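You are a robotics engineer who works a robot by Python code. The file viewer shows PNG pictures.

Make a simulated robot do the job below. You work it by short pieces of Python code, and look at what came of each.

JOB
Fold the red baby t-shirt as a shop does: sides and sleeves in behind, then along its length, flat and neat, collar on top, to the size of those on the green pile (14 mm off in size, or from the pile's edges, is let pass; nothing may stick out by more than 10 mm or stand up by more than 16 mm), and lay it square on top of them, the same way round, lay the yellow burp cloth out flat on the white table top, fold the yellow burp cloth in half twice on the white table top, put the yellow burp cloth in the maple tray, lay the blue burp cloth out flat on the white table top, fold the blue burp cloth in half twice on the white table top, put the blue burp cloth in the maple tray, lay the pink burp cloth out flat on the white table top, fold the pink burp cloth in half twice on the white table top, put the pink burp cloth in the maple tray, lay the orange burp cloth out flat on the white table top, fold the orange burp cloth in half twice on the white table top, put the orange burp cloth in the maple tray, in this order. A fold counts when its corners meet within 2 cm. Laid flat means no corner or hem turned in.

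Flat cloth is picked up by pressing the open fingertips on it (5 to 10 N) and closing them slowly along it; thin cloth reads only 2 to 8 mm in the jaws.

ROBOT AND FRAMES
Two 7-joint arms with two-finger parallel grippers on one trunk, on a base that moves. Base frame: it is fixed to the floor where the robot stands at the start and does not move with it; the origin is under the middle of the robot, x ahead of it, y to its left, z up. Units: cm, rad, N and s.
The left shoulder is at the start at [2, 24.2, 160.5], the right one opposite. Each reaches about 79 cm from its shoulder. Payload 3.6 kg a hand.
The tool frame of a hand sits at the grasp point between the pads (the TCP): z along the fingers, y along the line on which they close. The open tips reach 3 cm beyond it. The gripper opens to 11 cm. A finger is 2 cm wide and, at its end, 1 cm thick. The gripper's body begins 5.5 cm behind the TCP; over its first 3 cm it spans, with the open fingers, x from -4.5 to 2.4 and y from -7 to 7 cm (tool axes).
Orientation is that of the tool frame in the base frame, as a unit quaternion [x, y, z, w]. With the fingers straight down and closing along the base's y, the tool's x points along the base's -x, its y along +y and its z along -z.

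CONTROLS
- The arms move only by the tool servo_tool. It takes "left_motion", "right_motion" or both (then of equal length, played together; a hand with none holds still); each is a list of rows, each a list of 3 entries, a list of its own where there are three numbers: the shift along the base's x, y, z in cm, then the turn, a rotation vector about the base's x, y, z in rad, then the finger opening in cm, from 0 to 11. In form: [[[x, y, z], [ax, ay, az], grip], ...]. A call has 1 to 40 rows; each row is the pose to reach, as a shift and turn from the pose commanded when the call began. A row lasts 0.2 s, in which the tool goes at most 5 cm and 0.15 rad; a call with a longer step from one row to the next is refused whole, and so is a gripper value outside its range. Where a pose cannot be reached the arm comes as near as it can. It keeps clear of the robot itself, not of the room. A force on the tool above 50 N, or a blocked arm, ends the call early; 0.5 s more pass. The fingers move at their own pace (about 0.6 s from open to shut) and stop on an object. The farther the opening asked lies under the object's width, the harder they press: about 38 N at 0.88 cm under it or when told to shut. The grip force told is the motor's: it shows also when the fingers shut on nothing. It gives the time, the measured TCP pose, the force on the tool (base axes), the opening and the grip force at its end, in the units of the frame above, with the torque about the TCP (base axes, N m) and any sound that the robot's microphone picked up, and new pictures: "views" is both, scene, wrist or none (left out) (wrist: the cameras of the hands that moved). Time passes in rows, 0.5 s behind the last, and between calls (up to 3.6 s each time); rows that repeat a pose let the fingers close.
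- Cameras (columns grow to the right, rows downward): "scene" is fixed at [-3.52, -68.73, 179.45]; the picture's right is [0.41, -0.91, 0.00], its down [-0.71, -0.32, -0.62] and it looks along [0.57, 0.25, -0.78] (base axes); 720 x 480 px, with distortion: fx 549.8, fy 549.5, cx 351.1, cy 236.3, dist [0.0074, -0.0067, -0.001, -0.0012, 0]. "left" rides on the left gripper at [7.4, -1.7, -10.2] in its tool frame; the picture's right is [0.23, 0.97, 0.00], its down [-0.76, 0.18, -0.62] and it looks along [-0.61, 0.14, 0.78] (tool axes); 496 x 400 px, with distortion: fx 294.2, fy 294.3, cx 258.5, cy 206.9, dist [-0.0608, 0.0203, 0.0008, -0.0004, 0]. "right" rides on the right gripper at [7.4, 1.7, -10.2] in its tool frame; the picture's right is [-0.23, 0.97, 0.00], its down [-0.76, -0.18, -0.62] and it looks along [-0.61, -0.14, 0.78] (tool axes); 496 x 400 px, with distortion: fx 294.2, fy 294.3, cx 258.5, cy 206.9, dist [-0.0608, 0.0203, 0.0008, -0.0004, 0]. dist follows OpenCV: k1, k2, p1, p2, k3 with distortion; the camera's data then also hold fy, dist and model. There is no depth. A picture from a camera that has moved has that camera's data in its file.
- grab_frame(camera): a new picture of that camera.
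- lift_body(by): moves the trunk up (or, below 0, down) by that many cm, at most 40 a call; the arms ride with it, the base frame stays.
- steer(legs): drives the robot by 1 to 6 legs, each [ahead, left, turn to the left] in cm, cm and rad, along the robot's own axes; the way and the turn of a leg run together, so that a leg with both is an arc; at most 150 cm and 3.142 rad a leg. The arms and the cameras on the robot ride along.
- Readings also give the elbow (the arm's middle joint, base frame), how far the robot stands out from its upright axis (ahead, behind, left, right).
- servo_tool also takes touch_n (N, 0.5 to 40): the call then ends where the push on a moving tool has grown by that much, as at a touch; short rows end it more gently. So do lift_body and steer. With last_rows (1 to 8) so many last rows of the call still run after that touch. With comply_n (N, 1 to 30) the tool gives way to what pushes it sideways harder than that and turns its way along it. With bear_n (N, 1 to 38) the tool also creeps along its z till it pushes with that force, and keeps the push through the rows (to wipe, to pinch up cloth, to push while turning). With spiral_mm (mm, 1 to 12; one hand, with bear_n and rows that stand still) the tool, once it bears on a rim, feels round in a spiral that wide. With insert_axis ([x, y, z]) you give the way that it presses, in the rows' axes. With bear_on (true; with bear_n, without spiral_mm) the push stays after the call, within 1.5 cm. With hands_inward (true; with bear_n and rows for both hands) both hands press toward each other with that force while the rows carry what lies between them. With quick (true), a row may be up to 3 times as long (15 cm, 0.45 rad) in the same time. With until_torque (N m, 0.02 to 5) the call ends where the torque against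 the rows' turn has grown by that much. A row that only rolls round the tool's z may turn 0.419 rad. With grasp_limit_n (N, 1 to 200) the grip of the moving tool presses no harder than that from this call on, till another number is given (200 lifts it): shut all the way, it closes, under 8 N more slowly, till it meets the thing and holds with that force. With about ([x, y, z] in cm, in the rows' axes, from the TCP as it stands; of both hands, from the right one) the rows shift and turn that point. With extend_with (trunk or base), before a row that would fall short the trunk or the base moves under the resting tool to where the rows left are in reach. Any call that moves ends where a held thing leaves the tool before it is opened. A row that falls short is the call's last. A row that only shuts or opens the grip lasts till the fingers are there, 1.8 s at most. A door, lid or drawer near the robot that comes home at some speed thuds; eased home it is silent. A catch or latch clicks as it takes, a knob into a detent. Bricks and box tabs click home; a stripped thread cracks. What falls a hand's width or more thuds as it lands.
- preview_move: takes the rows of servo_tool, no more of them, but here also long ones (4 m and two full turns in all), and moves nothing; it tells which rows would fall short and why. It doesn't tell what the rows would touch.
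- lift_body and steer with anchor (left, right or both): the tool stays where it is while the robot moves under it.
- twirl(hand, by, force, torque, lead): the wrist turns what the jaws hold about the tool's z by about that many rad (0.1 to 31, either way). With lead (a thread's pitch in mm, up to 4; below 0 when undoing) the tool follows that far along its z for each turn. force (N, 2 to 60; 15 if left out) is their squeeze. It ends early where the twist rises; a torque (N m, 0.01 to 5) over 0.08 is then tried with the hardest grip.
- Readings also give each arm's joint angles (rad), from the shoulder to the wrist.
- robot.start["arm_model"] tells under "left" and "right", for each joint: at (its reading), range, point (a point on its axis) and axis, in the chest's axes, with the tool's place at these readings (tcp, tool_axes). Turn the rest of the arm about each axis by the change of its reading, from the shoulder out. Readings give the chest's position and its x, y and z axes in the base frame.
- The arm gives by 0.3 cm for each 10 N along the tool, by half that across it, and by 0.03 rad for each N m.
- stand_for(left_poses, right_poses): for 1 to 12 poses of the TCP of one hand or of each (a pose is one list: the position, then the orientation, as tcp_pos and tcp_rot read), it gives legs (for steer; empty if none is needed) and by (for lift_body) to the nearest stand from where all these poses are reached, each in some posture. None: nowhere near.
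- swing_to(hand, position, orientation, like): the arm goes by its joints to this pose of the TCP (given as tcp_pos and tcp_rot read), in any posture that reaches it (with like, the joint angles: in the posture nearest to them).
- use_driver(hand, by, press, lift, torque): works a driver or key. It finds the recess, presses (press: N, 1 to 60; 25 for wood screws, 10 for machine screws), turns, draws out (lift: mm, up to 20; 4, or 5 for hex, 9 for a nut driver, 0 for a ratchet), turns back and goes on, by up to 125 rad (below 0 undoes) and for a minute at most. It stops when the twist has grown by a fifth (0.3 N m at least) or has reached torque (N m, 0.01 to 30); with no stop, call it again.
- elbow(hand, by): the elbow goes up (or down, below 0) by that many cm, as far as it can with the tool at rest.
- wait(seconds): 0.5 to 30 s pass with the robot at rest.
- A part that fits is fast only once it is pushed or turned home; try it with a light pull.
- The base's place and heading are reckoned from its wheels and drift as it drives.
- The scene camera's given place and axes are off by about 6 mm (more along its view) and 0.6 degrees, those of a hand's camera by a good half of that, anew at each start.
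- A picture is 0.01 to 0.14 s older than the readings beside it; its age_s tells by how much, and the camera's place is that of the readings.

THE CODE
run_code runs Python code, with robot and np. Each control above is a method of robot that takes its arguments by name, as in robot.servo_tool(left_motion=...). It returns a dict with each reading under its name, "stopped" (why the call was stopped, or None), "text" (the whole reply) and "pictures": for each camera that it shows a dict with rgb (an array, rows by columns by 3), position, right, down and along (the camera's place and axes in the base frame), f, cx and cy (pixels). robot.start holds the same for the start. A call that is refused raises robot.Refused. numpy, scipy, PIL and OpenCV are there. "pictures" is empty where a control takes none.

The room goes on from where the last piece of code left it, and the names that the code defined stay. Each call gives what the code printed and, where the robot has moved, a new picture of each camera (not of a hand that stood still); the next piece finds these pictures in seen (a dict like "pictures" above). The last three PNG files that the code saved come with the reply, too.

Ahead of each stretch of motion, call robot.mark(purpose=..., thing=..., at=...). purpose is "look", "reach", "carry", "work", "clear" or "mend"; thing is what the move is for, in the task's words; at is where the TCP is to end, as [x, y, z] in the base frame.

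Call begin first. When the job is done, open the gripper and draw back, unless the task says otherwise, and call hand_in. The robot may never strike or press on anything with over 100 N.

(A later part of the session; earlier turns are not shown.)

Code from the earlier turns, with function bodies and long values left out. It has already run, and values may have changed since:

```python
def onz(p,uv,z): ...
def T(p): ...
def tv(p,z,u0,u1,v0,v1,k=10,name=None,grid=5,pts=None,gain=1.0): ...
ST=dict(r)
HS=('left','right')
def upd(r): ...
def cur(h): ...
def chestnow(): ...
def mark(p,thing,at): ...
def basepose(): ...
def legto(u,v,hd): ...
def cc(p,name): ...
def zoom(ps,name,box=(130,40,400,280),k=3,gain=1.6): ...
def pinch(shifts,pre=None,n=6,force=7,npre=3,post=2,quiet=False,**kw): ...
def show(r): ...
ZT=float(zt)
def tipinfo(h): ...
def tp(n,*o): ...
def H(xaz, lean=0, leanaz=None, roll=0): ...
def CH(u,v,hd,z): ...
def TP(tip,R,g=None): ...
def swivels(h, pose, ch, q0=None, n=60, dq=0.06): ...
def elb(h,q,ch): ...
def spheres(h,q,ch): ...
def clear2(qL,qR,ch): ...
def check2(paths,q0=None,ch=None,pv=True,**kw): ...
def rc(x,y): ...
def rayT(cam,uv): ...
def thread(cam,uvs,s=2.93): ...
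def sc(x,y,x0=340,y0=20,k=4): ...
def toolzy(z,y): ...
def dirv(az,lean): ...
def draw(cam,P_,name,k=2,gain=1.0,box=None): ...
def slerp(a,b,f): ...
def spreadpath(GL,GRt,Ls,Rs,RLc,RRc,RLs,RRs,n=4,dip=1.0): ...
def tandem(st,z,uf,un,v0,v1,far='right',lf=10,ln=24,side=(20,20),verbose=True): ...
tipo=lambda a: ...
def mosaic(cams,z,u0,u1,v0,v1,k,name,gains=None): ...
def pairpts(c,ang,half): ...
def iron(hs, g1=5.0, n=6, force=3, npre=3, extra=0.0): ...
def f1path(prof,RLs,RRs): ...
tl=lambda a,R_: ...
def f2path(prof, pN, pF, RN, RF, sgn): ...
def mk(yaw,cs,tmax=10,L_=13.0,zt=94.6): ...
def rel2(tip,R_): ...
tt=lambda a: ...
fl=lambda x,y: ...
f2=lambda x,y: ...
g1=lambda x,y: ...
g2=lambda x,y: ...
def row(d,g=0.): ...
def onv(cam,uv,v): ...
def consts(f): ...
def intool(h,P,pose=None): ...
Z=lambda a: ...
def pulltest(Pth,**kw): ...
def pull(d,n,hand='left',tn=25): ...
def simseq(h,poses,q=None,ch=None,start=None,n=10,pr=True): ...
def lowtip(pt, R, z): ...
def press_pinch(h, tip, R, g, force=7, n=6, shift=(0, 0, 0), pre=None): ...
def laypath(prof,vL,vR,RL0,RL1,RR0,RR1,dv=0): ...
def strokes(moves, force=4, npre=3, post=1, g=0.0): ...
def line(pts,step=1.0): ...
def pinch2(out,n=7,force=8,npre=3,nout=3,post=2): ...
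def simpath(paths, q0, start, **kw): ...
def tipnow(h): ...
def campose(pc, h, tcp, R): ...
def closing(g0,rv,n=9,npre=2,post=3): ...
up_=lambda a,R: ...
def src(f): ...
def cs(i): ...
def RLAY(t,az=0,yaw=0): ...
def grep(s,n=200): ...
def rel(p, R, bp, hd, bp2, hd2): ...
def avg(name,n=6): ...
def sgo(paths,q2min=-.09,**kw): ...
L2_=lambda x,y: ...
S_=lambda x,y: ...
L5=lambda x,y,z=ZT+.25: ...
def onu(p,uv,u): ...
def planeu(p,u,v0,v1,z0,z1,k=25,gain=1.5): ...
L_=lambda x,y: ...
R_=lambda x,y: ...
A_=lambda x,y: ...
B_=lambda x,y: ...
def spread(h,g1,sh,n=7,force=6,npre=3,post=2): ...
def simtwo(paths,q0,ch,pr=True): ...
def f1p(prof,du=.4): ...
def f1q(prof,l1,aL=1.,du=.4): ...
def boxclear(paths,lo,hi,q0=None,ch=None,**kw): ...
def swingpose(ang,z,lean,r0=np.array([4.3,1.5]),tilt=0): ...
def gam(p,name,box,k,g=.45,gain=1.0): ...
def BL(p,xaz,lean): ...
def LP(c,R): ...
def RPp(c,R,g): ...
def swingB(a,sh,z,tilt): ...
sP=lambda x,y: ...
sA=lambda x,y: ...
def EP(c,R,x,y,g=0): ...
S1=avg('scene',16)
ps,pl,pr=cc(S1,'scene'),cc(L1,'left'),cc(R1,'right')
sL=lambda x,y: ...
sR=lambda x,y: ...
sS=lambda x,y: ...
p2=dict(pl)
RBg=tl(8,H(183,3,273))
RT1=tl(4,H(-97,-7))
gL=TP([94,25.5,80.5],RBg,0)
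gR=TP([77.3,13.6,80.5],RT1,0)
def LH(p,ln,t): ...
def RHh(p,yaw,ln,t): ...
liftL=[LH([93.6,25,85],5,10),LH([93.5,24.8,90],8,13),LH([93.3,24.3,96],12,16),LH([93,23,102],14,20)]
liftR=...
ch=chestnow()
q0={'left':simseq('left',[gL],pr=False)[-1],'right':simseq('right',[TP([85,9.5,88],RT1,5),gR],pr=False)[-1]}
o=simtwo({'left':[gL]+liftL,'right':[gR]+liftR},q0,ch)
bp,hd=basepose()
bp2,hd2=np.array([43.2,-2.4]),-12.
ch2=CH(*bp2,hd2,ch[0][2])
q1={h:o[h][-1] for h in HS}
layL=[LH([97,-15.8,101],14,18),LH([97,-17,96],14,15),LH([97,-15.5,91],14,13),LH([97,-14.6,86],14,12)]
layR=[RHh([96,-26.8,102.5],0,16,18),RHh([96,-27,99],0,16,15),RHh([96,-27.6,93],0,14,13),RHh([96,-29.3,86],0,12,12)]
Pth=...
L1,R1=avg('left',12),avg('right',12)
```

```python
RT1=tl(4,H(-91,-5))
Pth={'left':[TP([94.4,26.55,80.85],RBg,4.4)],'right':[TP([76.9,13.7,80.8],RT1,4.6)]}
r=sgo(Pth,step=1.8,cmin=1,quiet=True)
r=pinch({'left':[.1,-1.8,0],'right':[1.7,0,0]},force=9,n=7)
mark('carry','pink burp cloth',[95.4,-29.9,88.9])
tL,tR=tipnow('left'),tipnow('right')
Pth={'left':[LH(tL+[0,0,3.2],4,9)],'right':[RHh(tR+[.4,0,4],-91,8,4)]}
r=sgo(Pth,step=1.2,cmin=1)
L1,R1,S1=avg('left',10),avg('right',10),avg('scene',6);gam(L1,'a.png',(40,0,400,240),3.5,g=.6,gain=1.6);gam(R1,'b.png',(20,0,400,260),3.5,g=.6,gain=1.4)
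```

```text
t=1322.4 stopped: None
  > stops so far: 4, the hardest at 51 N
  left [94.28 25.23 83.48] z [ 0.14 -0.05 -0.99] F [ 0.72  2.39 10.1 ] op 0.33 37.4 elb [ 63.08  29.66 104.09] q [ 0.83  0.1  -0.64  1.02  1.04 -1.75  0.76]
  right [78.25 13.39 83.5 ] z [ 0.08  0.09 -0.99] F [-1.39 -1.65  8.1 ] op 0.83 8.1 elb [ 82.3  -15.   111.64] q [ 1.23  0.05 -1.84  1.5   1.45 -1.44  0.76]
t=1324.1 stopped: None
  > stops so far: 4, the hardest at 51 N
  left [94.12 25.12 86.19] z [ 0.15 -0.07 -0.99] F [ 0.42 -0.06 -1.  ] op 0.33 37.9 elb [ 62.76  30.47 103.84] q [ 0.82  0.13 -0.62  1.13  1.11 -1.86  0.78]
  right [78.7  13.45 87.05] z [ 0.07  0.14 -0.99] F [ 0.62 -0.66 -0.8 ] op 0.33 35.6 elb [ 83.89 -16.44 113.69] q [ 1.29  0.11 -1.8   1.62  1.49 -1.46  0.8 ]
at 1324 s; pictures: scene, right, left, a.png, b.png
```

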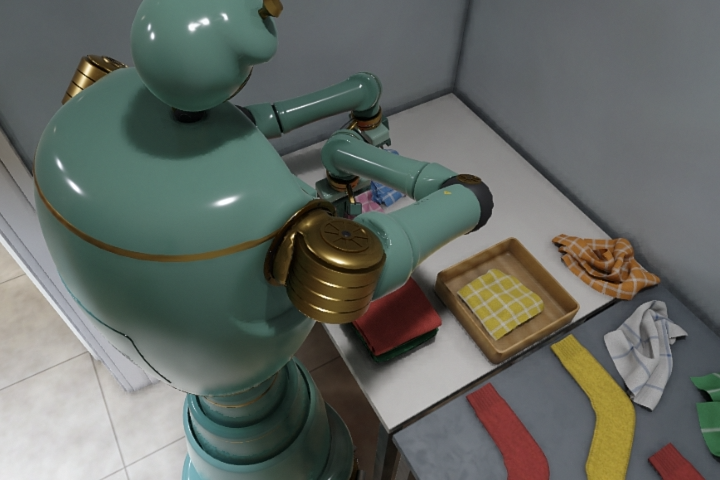

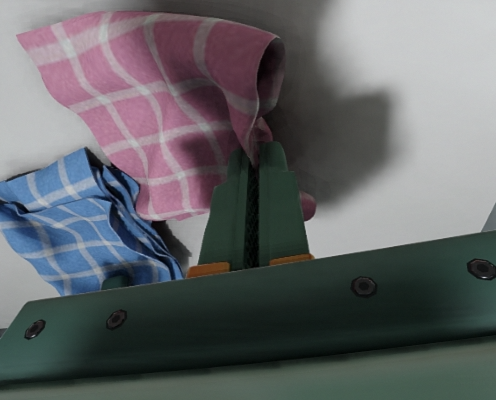

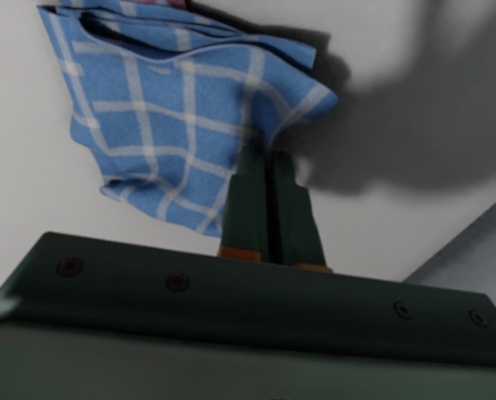

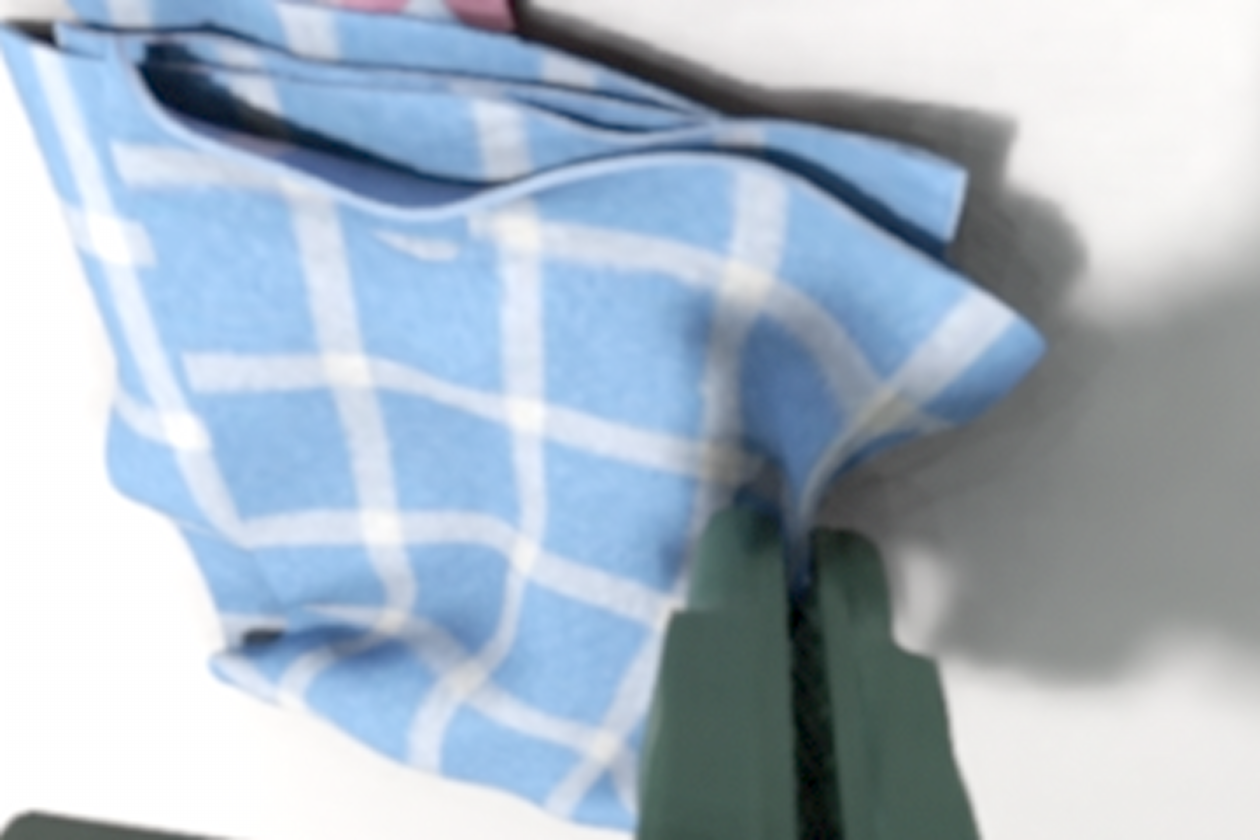

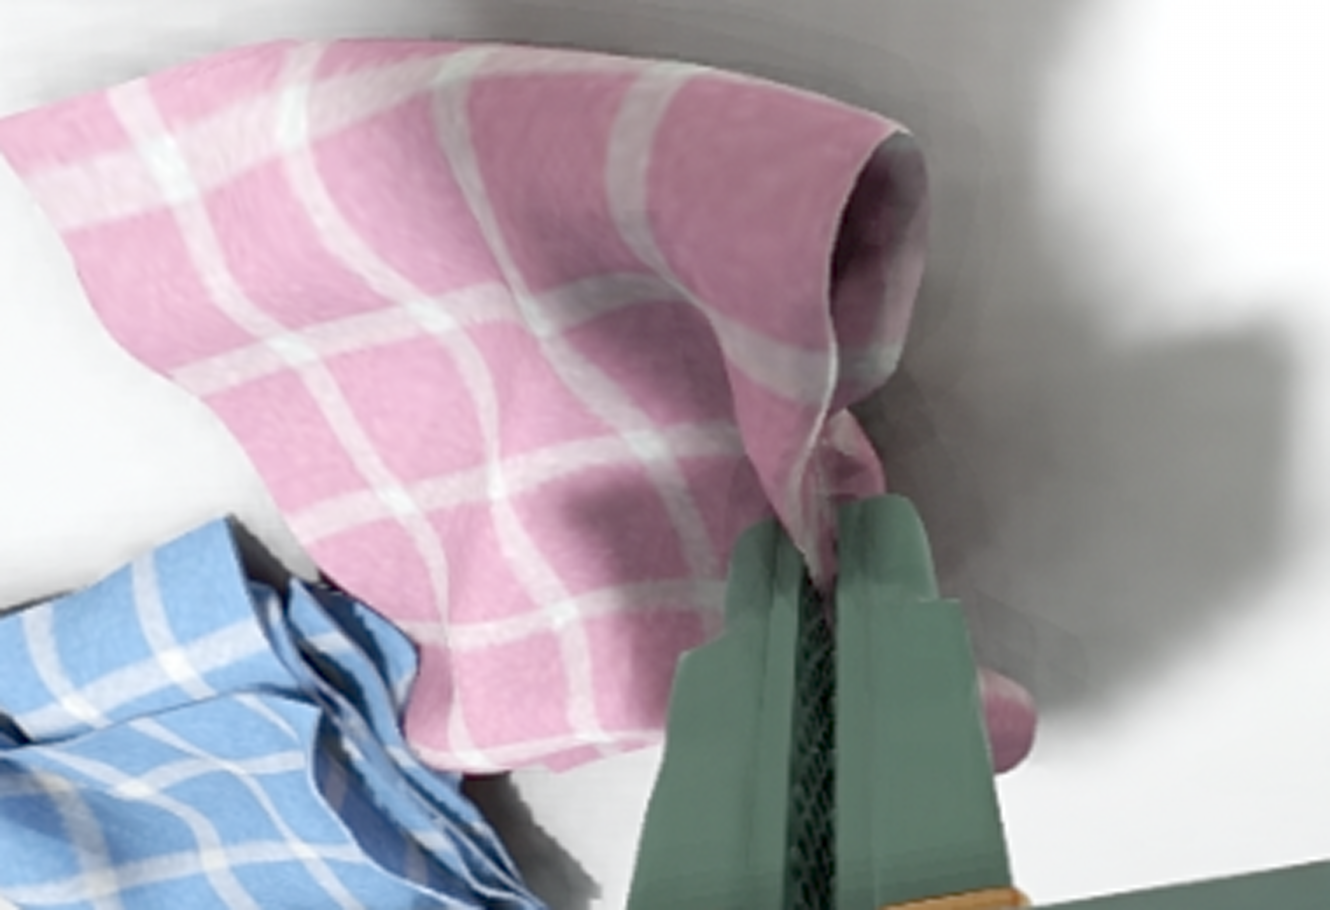

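```python
liftL=[LH([94.2,24.9,86],6,11),LH([93.9,24.6,90],8,13),LH([93.4,24.1,96],12,16),LH([93,23,102],14,20)]
liftR=[RHh([80.3,13.4,88],-90,12,4),RHh([84,12.3,92.5],-68,18,6),RHh([88.5,11.5,98],-35,20,12),RHh([92.5,12,103],-3,18,18)]
Pth={'left':liftL,'right':liftR}
check2(Pth,pv=False,step=1.8,astep=.1)
r=sgo(Pth,step=1.8,astep=.1,cmin=1)
L1,R1,S1=avg('left',6),avg('right',6),avg('scene',10);zoom([S1],'c.png',box=(320,100,480,240),k=7,gain=1.7)
```

```text
  left q_end [ 0.89  0.25 -0.49  1.67  1.64 -2.31  1.21] elb [ 62.6  35.  106. ] | arm max v 41.0, elbow min z 103.3, q2min 0.13 q4min 1.16 q6 -2.31..-1.88 err 0.0
  right q_end [ 1.64  0.37 -1.62  1.79  1.61 -1.49 -0.92] elb [ 87.3 -23.7 124.5] | arm max v 17.1, elbow min z 113.8, q2min 0.12 q4min 1.64 q6 -1.49..-1.39 err 0.0
  clearance 2.4 (14, 14) row 20
t=1328.7 stopped: None
  > stops so far: 4, the hardest at 51 N
  left [ 92.07  23.67 104.76] z [ 0.33 -0.25 -0.91] F [-0.12  0.16 -0.4 ] op 0.33 38.6 elb [ 62.47  35.26 106.29] q [ 0.9   0.26 -0.5   1.67  1.64 -2.29  1.2 ]
  right [ 91.64  10.87 105.48] z [ 0.29  0.3  -0.91] F [-1.14  0.03 -0.3 ] op 0.33 35.4 elb [ 87.1  -23.47 124.5 ] q [ 1.63  0.37 -1.61  1.78  1.61 -1.5  -0.93]
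at 1329 s; pictures: scene, right, left, c.png
```

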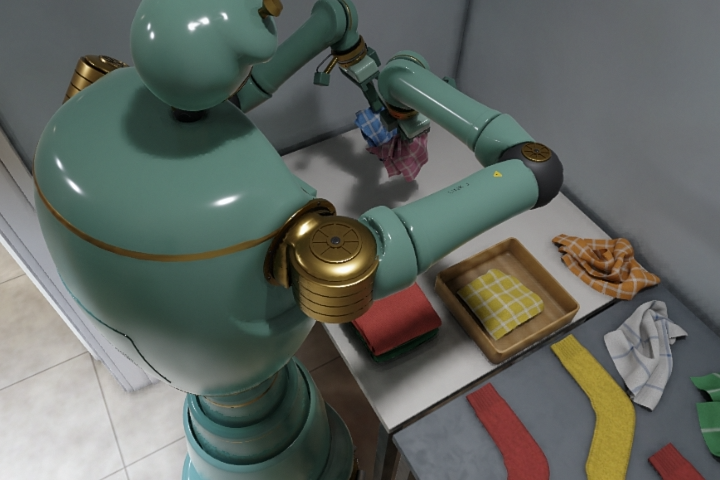

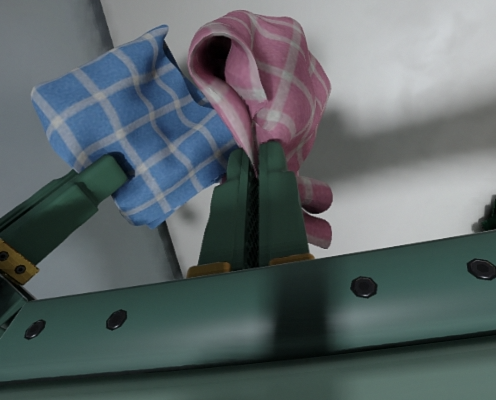

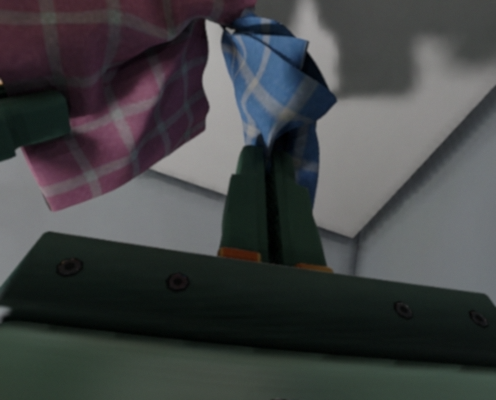

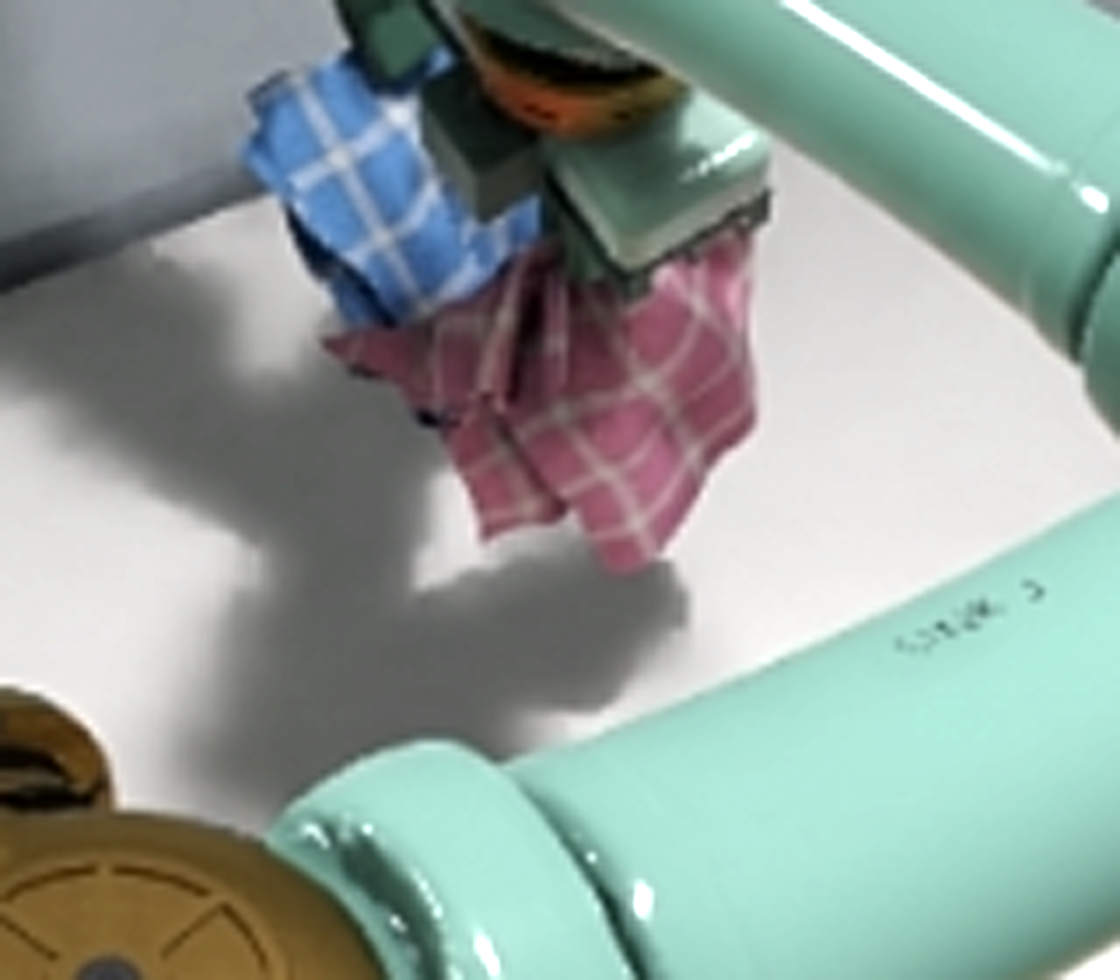

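```python
mark('carry','pink burp cloth',[95.4,-29.9,88.9])
r=upd(robot.steer(legs=[legto(43.2,-2.4,-12)]));show(r);print(basepose())
A_L=[LH([98.5,-12,102],20,20),LH([96.6,-23.6,100.5],30,17)];A_R=[RHh([94.5,-21,102.8],-15,22,18),RHh([95.5,-28.8,101.5],0,32,15)]
B_L=[LH([96.4,-24.2,96],30,15),LH([96.4,-22.5,93.3],30,15),LH([96.4,-18.5,90],30,14),LH([96.4,-15.5,87],28,13)]
B_R=[RHh([95.4,-29,99],0,32,15),RHh([95.4,-27,98],0,32,15),RHh([95.4,-23.5,97.3],0,30,15),RHh([95.4,-21,96],0,28,14)]
C_L=[LH([96.4,-15,86.3],26,13),LH([96.4,-14.6,85.8],24,12),LH([96.4,-14.6,85.8],22,12)]
C_R=[RHh([95.4,-22.5,93.3],0,28,14),RHh([95.4,-26.3,89.6],0,26,13),RHh([95.4,-29.2,86.2],0,22,12)]
o=simtwo({'left':A_L+B_L+C_L,'right':A_R+B_R+C_R},{h:ST[h+'_joint angles'] for h in HS},chestnow())
```

```text
t=1330.8 stopped: None
  > stops so far: 4, the hardest at 51 N
  left [ 98.58  -2.67 104.65] z [ 0.17 -0.38 -0.91] F [ 0.48 -0.14  0.  ] op 0.33 37.9 elb [ 77.97  21.95 106.22] q [ 0.9   0.26 -0.5   1.67  1.64 -2.29  1.2 ]
  right [ 92.19 -13.56 105.59] z [ 0.4   0.13 -0.91] F [-0.36  0.48 -0.4 ] op 0.33 35.7 elb [ 71.13 -41.89 124.27] q [ 1.63  0.37 -1.61  1.78  1.61 -1.5  -0.93]
(array([43.09, -2.14]), np.float64(-11.850342129528393))
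   l [ 97.5 -11.  104.6] q [ 0.9   0.06 -0.6   1.64  1.27 -2.18  1.68] elb [ 77.  15. 106.] maxv 27.1 marg 0.46 q4min 1.64 err 0.0
   l [ 95.8 -22.1 103. ] q [ 0.93 -0.14 -0.67  1.37  1.08 -1.81  1.51] elb [ 76.   9. 107.] maxv 24.4 marg 0.26 q4min 1.37 err 0.0
   l [ 95.7 -22.7  98.5] q [ 0.89 -0.14 -0.69  1.28  1.02 -1.67  1.43] elb [ 75.   9. 106.] maxv 22.8 marg 0.26 q4min 1.28 err 0.0
   l [ 95.7 -21.   95.8] q [ 0.83 -0.09 -0.7   1.31  1.01 -1.62  1.38] elb [ 75.  11. 104.] maxv 23.2 marg 0.26 q4min 1.28 err 0.0
   l [ 95.8 -17.   92.5] q [ 0.75  0.   -0.68  1.37  1.03 -1.59  1.32] elb [ 74.  14. 102.] maxv 24.2 marg 0.32 q4min 1.31 err 0.0
   l [ 95.8 -14.1  89.6] q [ 0.7   0.06 -0.68  1.38  1.04 -1.57  1.28] elb [ 73.  16. 101.] maxv 24.8 marg 0.41 q4min 1.38 err 0.0
   l [ 95.8 -13.7  88.9] q [ 0.7   0.06 -0.69  1.37  1.02 -1.58  1.3 ] elb [ 73.  16. 101.] maxv 24.8 marg 0.46 q4min 1.37 err 0.0
   l [ 95.8 -13.4  88.5] q [ 0.71  0.05 -0.69  1.35  1.02 -1.62  1.32] elb [ 73.  16. 101.] maxv 24.8 marg 0.45 q4min 1.35 err 0.0
   l [ 95.8 -13.5  88.5] q [ 0.73  0.04 -0.7   1.33  1.01 -1.65  1.35] elb [ 73.  15. 102.] maxv 24.7 marg 0.44 q4min 1.33 err 0.0
   r [ 93.6 -22.1 105.4] q [ 1.49  0.63 -1.44  1.67  1.86 -1.33 -1.76] elb [ 66. -48. 121.] maxv -7.6 marg 0.73 q4min 1.67 err 0.0
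   r [ 94.8 -30.4 104. ] q [ 1.36  0.73 -1.28  1.43  2.15 -1.38 -2.45] elb [ 64. -51. 119.] maxv -18.4 marg 0.56 q4min 1.43 err 0.0
   r [ 94.7 -30.6 101.5] q [ 1.31  0.73 -1.28  1.41  2.12 -1.34 -2.49] elb [ 63. -50. 118.] maxv -27.3 marg 0.51 q4min 1.41 err 0.0
   r [ 94.7 -28.6 100.5] q [ 1.3   0.7  -1.3   1.43  2.08 -1.3  -2.47] elb [ 64. -50. 117.] maxv -25.5 marg 0.51 q4min 1.41 err 0.0
   r [ 94.7 -25.   99.8] q [ 1.31  0.64 -1.34  1.48  1.97 -1.26 -2.35] elb [ 65. -48. 117.] maxv -21.9 marg 0.55 q4min 1.44 err 0.0
   r [ 94.8 -22.4  98.6] q [ 1.32  0.58 -1.38  1.47  1.9  -1.25 -2.26] elb [ 66. -47. 117.] maxv -19.0 marg 0.66 q4min 1.47 err 0.0
   r [ 94.8 -23.9  95.9] q [ 1.26  0.59 -1.38  1.43  1.89 -1.21 -2.35] elb [ 66. -47. 115.] maxv -19.2 marg 0.65 q4min 1.43 err 0.0
   r [ 94.8 -27.6  92.2] q [ 1.21  0.6  -1.37  1.33  1.9  -1.21 -2.47] elb [ 65. -47. 114.] maxv -20.8 marg 0.53 q4min 1.33 err 0.0
   r [ 94.8 -30.3  88.9] q [ 1.18  0.59 -1.39  1.24  1.86 -1.2  -2.52] elb [ 65. -47. 113.] maxv -24.1 marg 0.48 q4min 1.24 err 0.0
   clear [np.float64(2.8), np.float64(2.4), np.float64(2.6), np.float64(3.2), np.float64(2.8), np.float64(2.3), np.float64(4.4), np.float64(7.2), np.float64(8.2)]
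at 1331 s; pictures: scene, right, left
```

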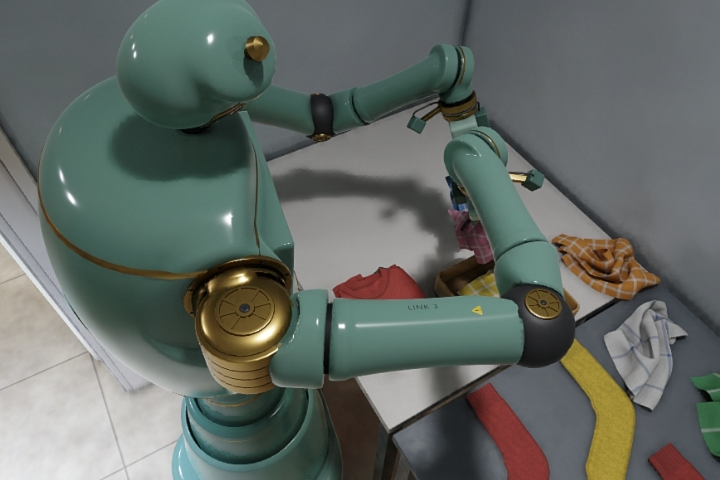

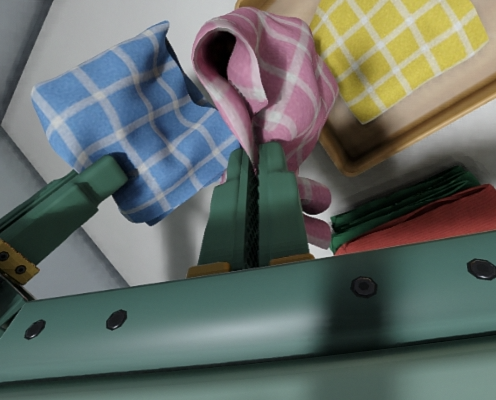

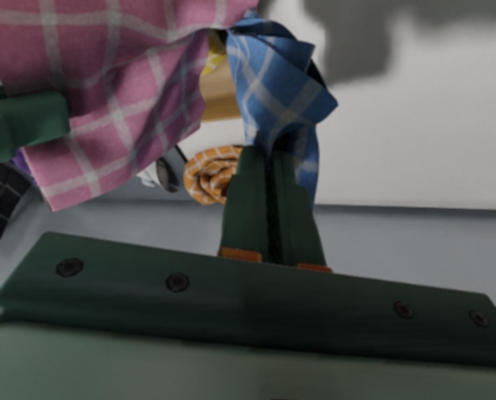

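```python
A_L=[LH([98.5,-12,102],20,20),LH([96.6,-23.2,100.8],30,17)];A_R=[RHh([94.5,-21,103],-15,22,18),RHh([95.5,-28.6,102],0,32,15)]
Pth={'left':A_L,'right':A_R}
r=sgo(Pth,step=2.2,astep=.1,cmin=1,q2min=-.3)
L1,R1,S1=avg('left',6),avg('right',6),avg('scene',10);zoom([S1],'c.png',box=(420,190,600,370),k=6,gain=1.6);gam(L1,'a.png',(0,0,496,260),2.6,g=.7,gain=1.5);gam(R1,'b.png',(0,0,496,270),2.6,g=.7,gain=1.3)
```

```text
t=1336.1 stopped: None
  > stops so far: 4, the hardest at 51 N
  left [ 95.66 -21.81 103.53] z [ 0.25 -0.5  -0.83] F [ 1.06 -0.59 -0.5 ] op 0.33 37.8 elb [ 76.23   9.51 106.99] q [ 0.94 -0.13 -0.68  1.4   1.1  -1.83  1.54]
  right [ 94.75 -30.09 104.52] z [ 0.22  0.53 -0.82] F [-0.34  0.12 -1.2 ] op 0.33 35.4 elb [ 63.76 -50.46 119.  ] q [ 1.36  0.73 -1.26  1.44  2.15 -1.4  -2.42]
at 1336 s; pictures: scene, right, left, c.png, a.png, b.png
```

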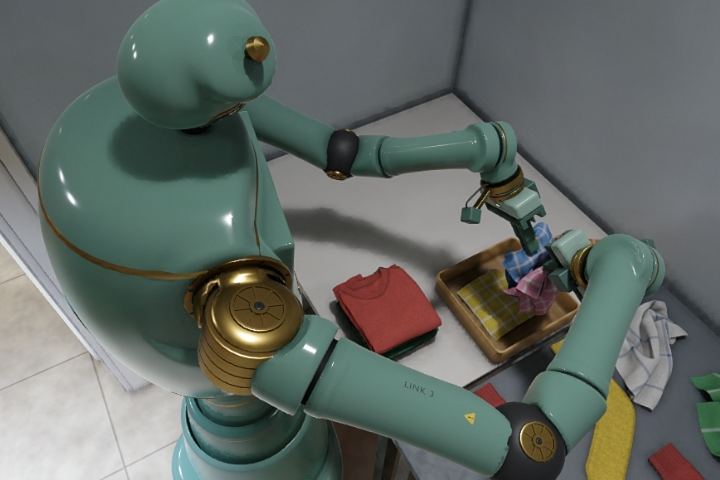

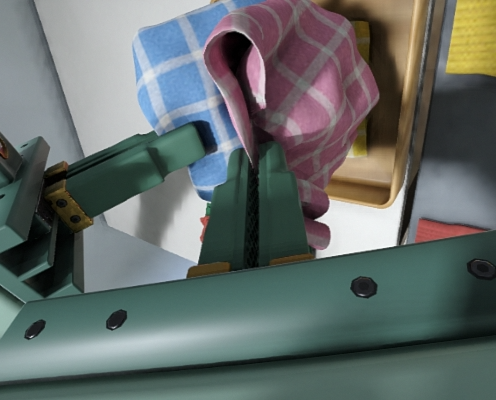

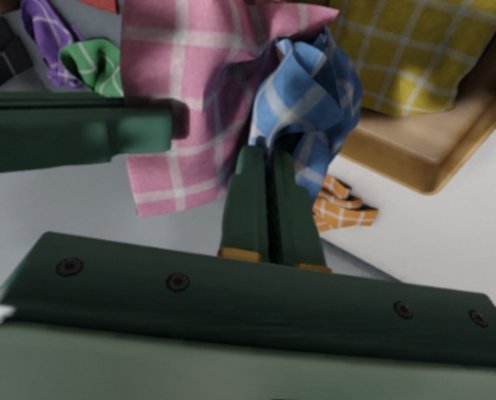

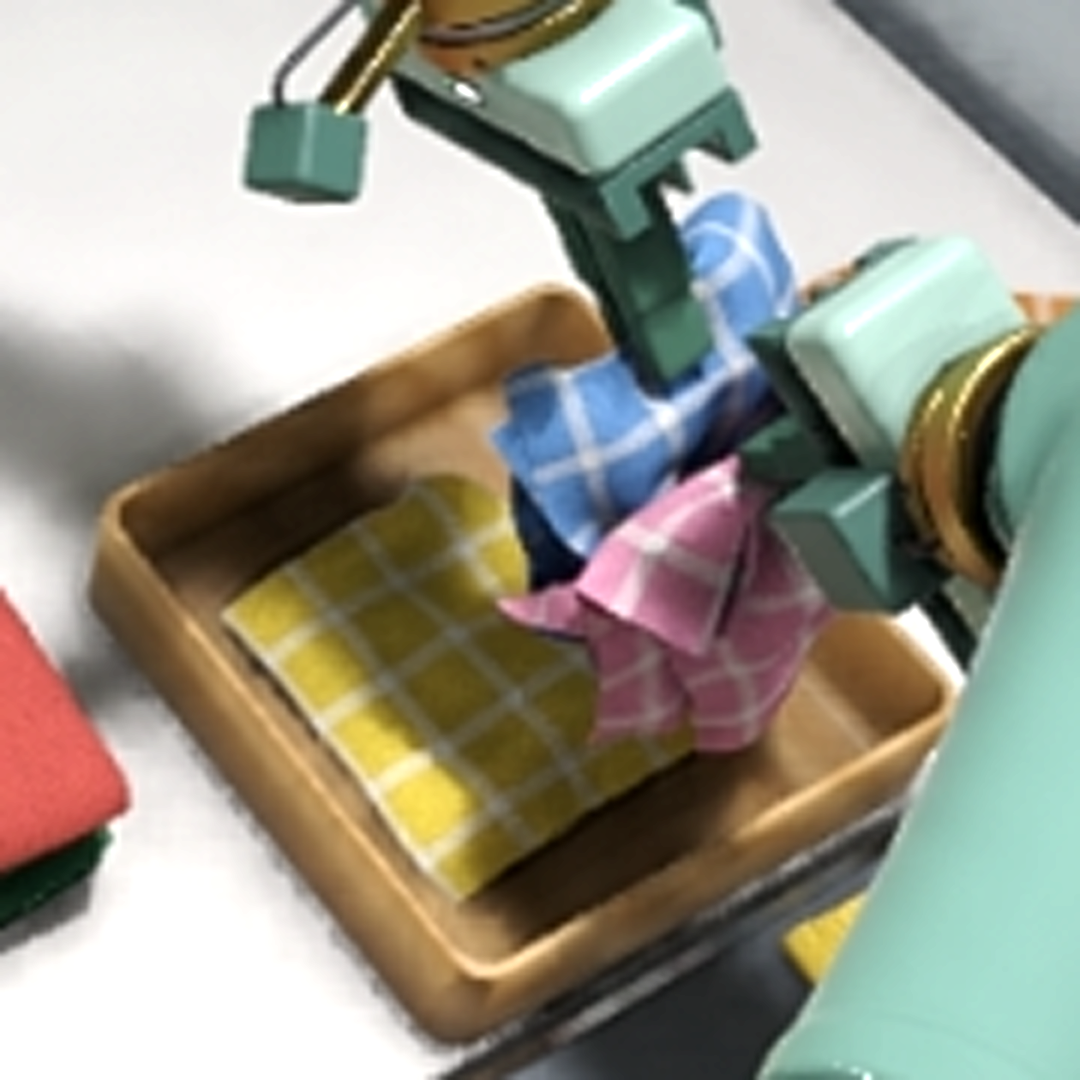

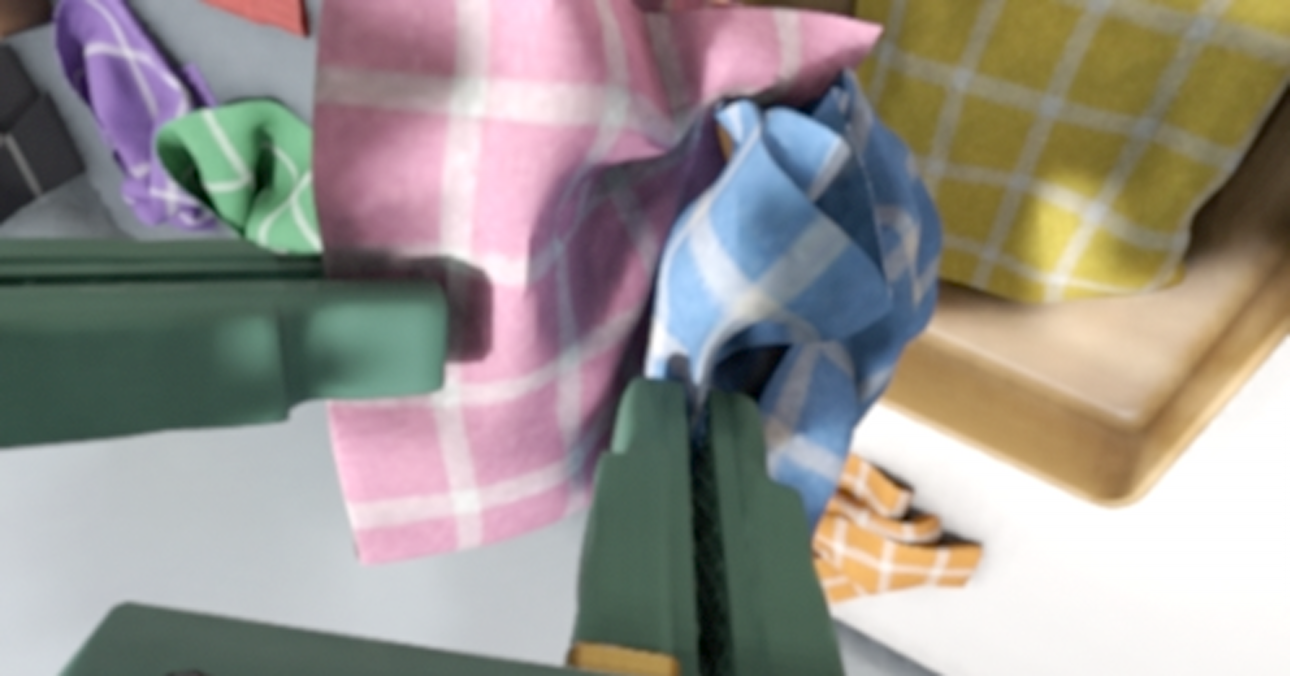

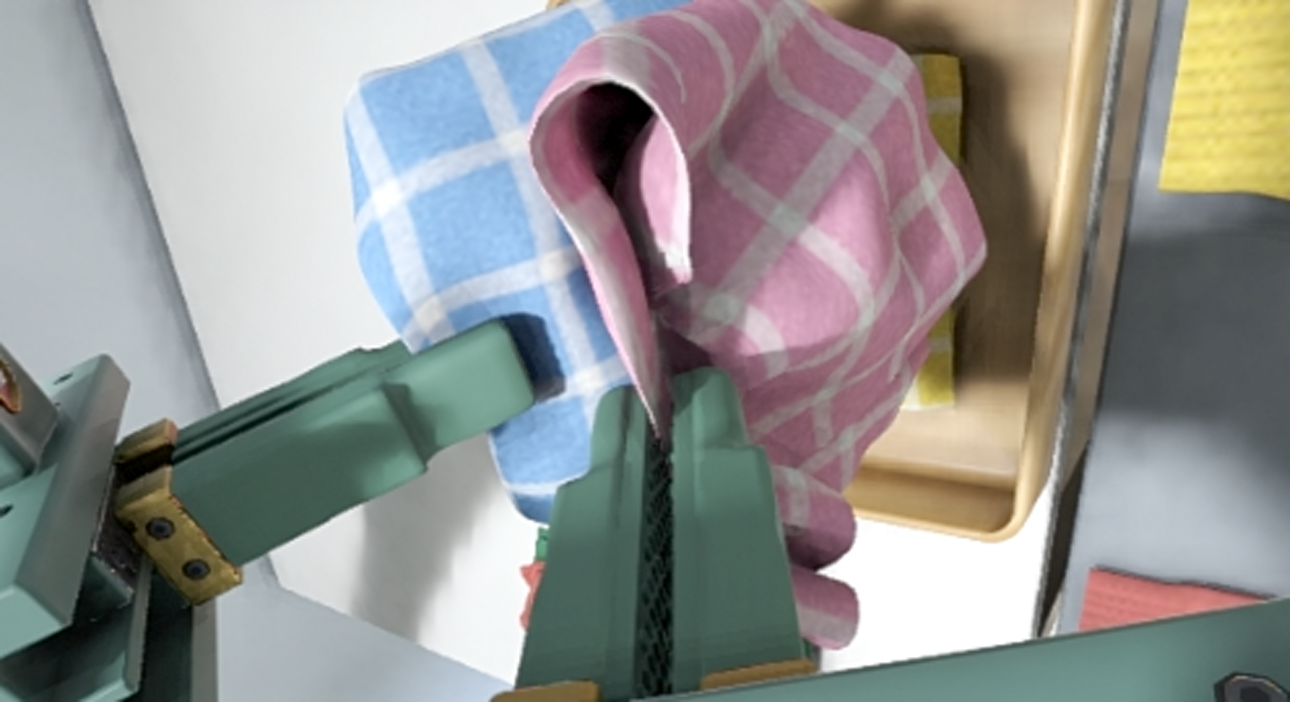

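```python
ps,pl,pr=cc(S1,'scene'),cc(L1,'left'),cc(R1,'right')
sS=lambda x,y:(420+x/6,190+y/6);sW=lambda x,y:(x/2.6,y/2.6)
tp('link tip',(ps,sS(498,600)),(pl,sW(880,28)))
tp('pink near tube end',(ps,sS(697,655)),(pr,sW(850,560)))
for z in(88,90,92): print(z,'pink corner A',T(onz(ps,sS(588,742),z)).round(1),'pink low B',T(onz(ps,sS(725,752),z)).round(1),'| right view',T(onz(pr,sW(985,255),z)).round(1))
tp('pink B',(ps,sS(740,750)),(pr,sW(985,255)))
tp('tray near right',(ps,sS(485,978)),(pr,sW(1015,535)))
tp('tray far left',(ps,sS(555,287)),(pl,sW(1125,500)))
print(T(onz(ps,sS(108,505),86)).round(1),T(onz(ps,sS(955,690),86)).round(1),T(onz(ps,sS(485,978),86)).round(1))
```

```text
link tip [ 91.58 -24.06  92.22] [0.06, 0.06]
pink near tube end [ 91.31 -30.91  98.82] [0.03, 0.03]
88 pink corner A [ 93.2 -28.   88. ] pink low B [ 96.7 -30.5  88. ] | right view [ 96.6 -30.8  88. ]
90 pink corner A [ 92.  -28.7  90. ] pink low B [ 95.5 -31.1  90. ] | right view [ 96.9 -31.3  90. ]
92 pink corner A [ 90.8 -29.3  92. ] pink low B [ 94.2 -31.7  92. ] | right view [ 97.1 -31.7  92. ]
pink B [ 96.73 -30.93  88.74] [0.04, 0.04]
tray near right [ 86.3  -32.11  85.59] [0.03, 0.03]
tray far left [106.3  -12.03  85.29] [0.15, 0.15]
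[ 86.4 -12.   86. ] [106.2 -31.9  86. ] [ 86.1 -32.2  86. ]
at 1336 s; pictures: none, as the robot has not moved
```

```python
B_L=[LH([96.3,-23.8,96],30,14),LH([96.3,-22,93.4],30,14),LH([96.3,-18.3,90.3],30,13),LH([96.3,-15.3,87.3],28,12)]
B_R=[RHh([95.6,-28,99.6],0,32,13),RHh([95.6,-26.3,99],0,31,12),RHh([95.6,-22.8,98.3],0,29,11),RHh([95.6,-20,97.2],0,27,10)]
Pth={'left':B_L,'right':B_R};check2(Pth,pv=False,step=1.4)
r=sgo(Pth,step=1.4,cmin=.5,q2min=-.3)
L1,R1,S1=avg('left',6),avg('right',6),avg('scene',10);zoom([S1],'c.png',box=(420,200,600,370),k=6,gain=1.6);gam(L1,'a.png',(0,0,496,260),2.6,g=.7,gain=1.5);gam(R1,'b.png',(0,0,496,270),2.6,g=.7,gain=1.3)
```

```text
left q_end [ 0.71  0.07 -0.68  1.38  1.07 -1.59  1.3 ] elb [ 73.1  16.2 101.4] | arm max v 24.9, elbow min z 101.4, q2min -0.13 q4min 1.28 q6 -1.81..-1.59 err 0.0
  right q_end [ 1.36  0.52 -1.39  1.41  1.98 -1.35 -2.2 ] elb [ 67.8 -45.6 117.6] | arm max v -17.8, elbow min z 117.6, q2min 0.52 q4min 1.38 q6 -1.39..-1.35 err 0.0
  clearance 1.3 (13, 23) row 14
t=1339.9 stopped: None
  > stops so far: 4, the hardest at 51 N
  left [ 95.88 -13.73  89.8 ] z [ 0.18 -0.47 -0.86] F [-0.06  0.08 -0.8 ] op 0.29 37.9 elb [ 73.14  16.43 101.25] q [ 0.7   0.07 -0.67  1.38  1.06 -1.58  1.3 ]
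  right [ 95.04 -21.24  99.75] z [ 0.15  0.46 -0.88] F [-0.74 -0.67  0.  ] op 0.33 35.3 elb [ 67.87 -45.61 117.79] q [ 1.37  0.52 -1.4   1.41  1.99 -1.35 -2.21]
at 1340 s; pictures: scene, right, left, c.png, a.png, b.png
```

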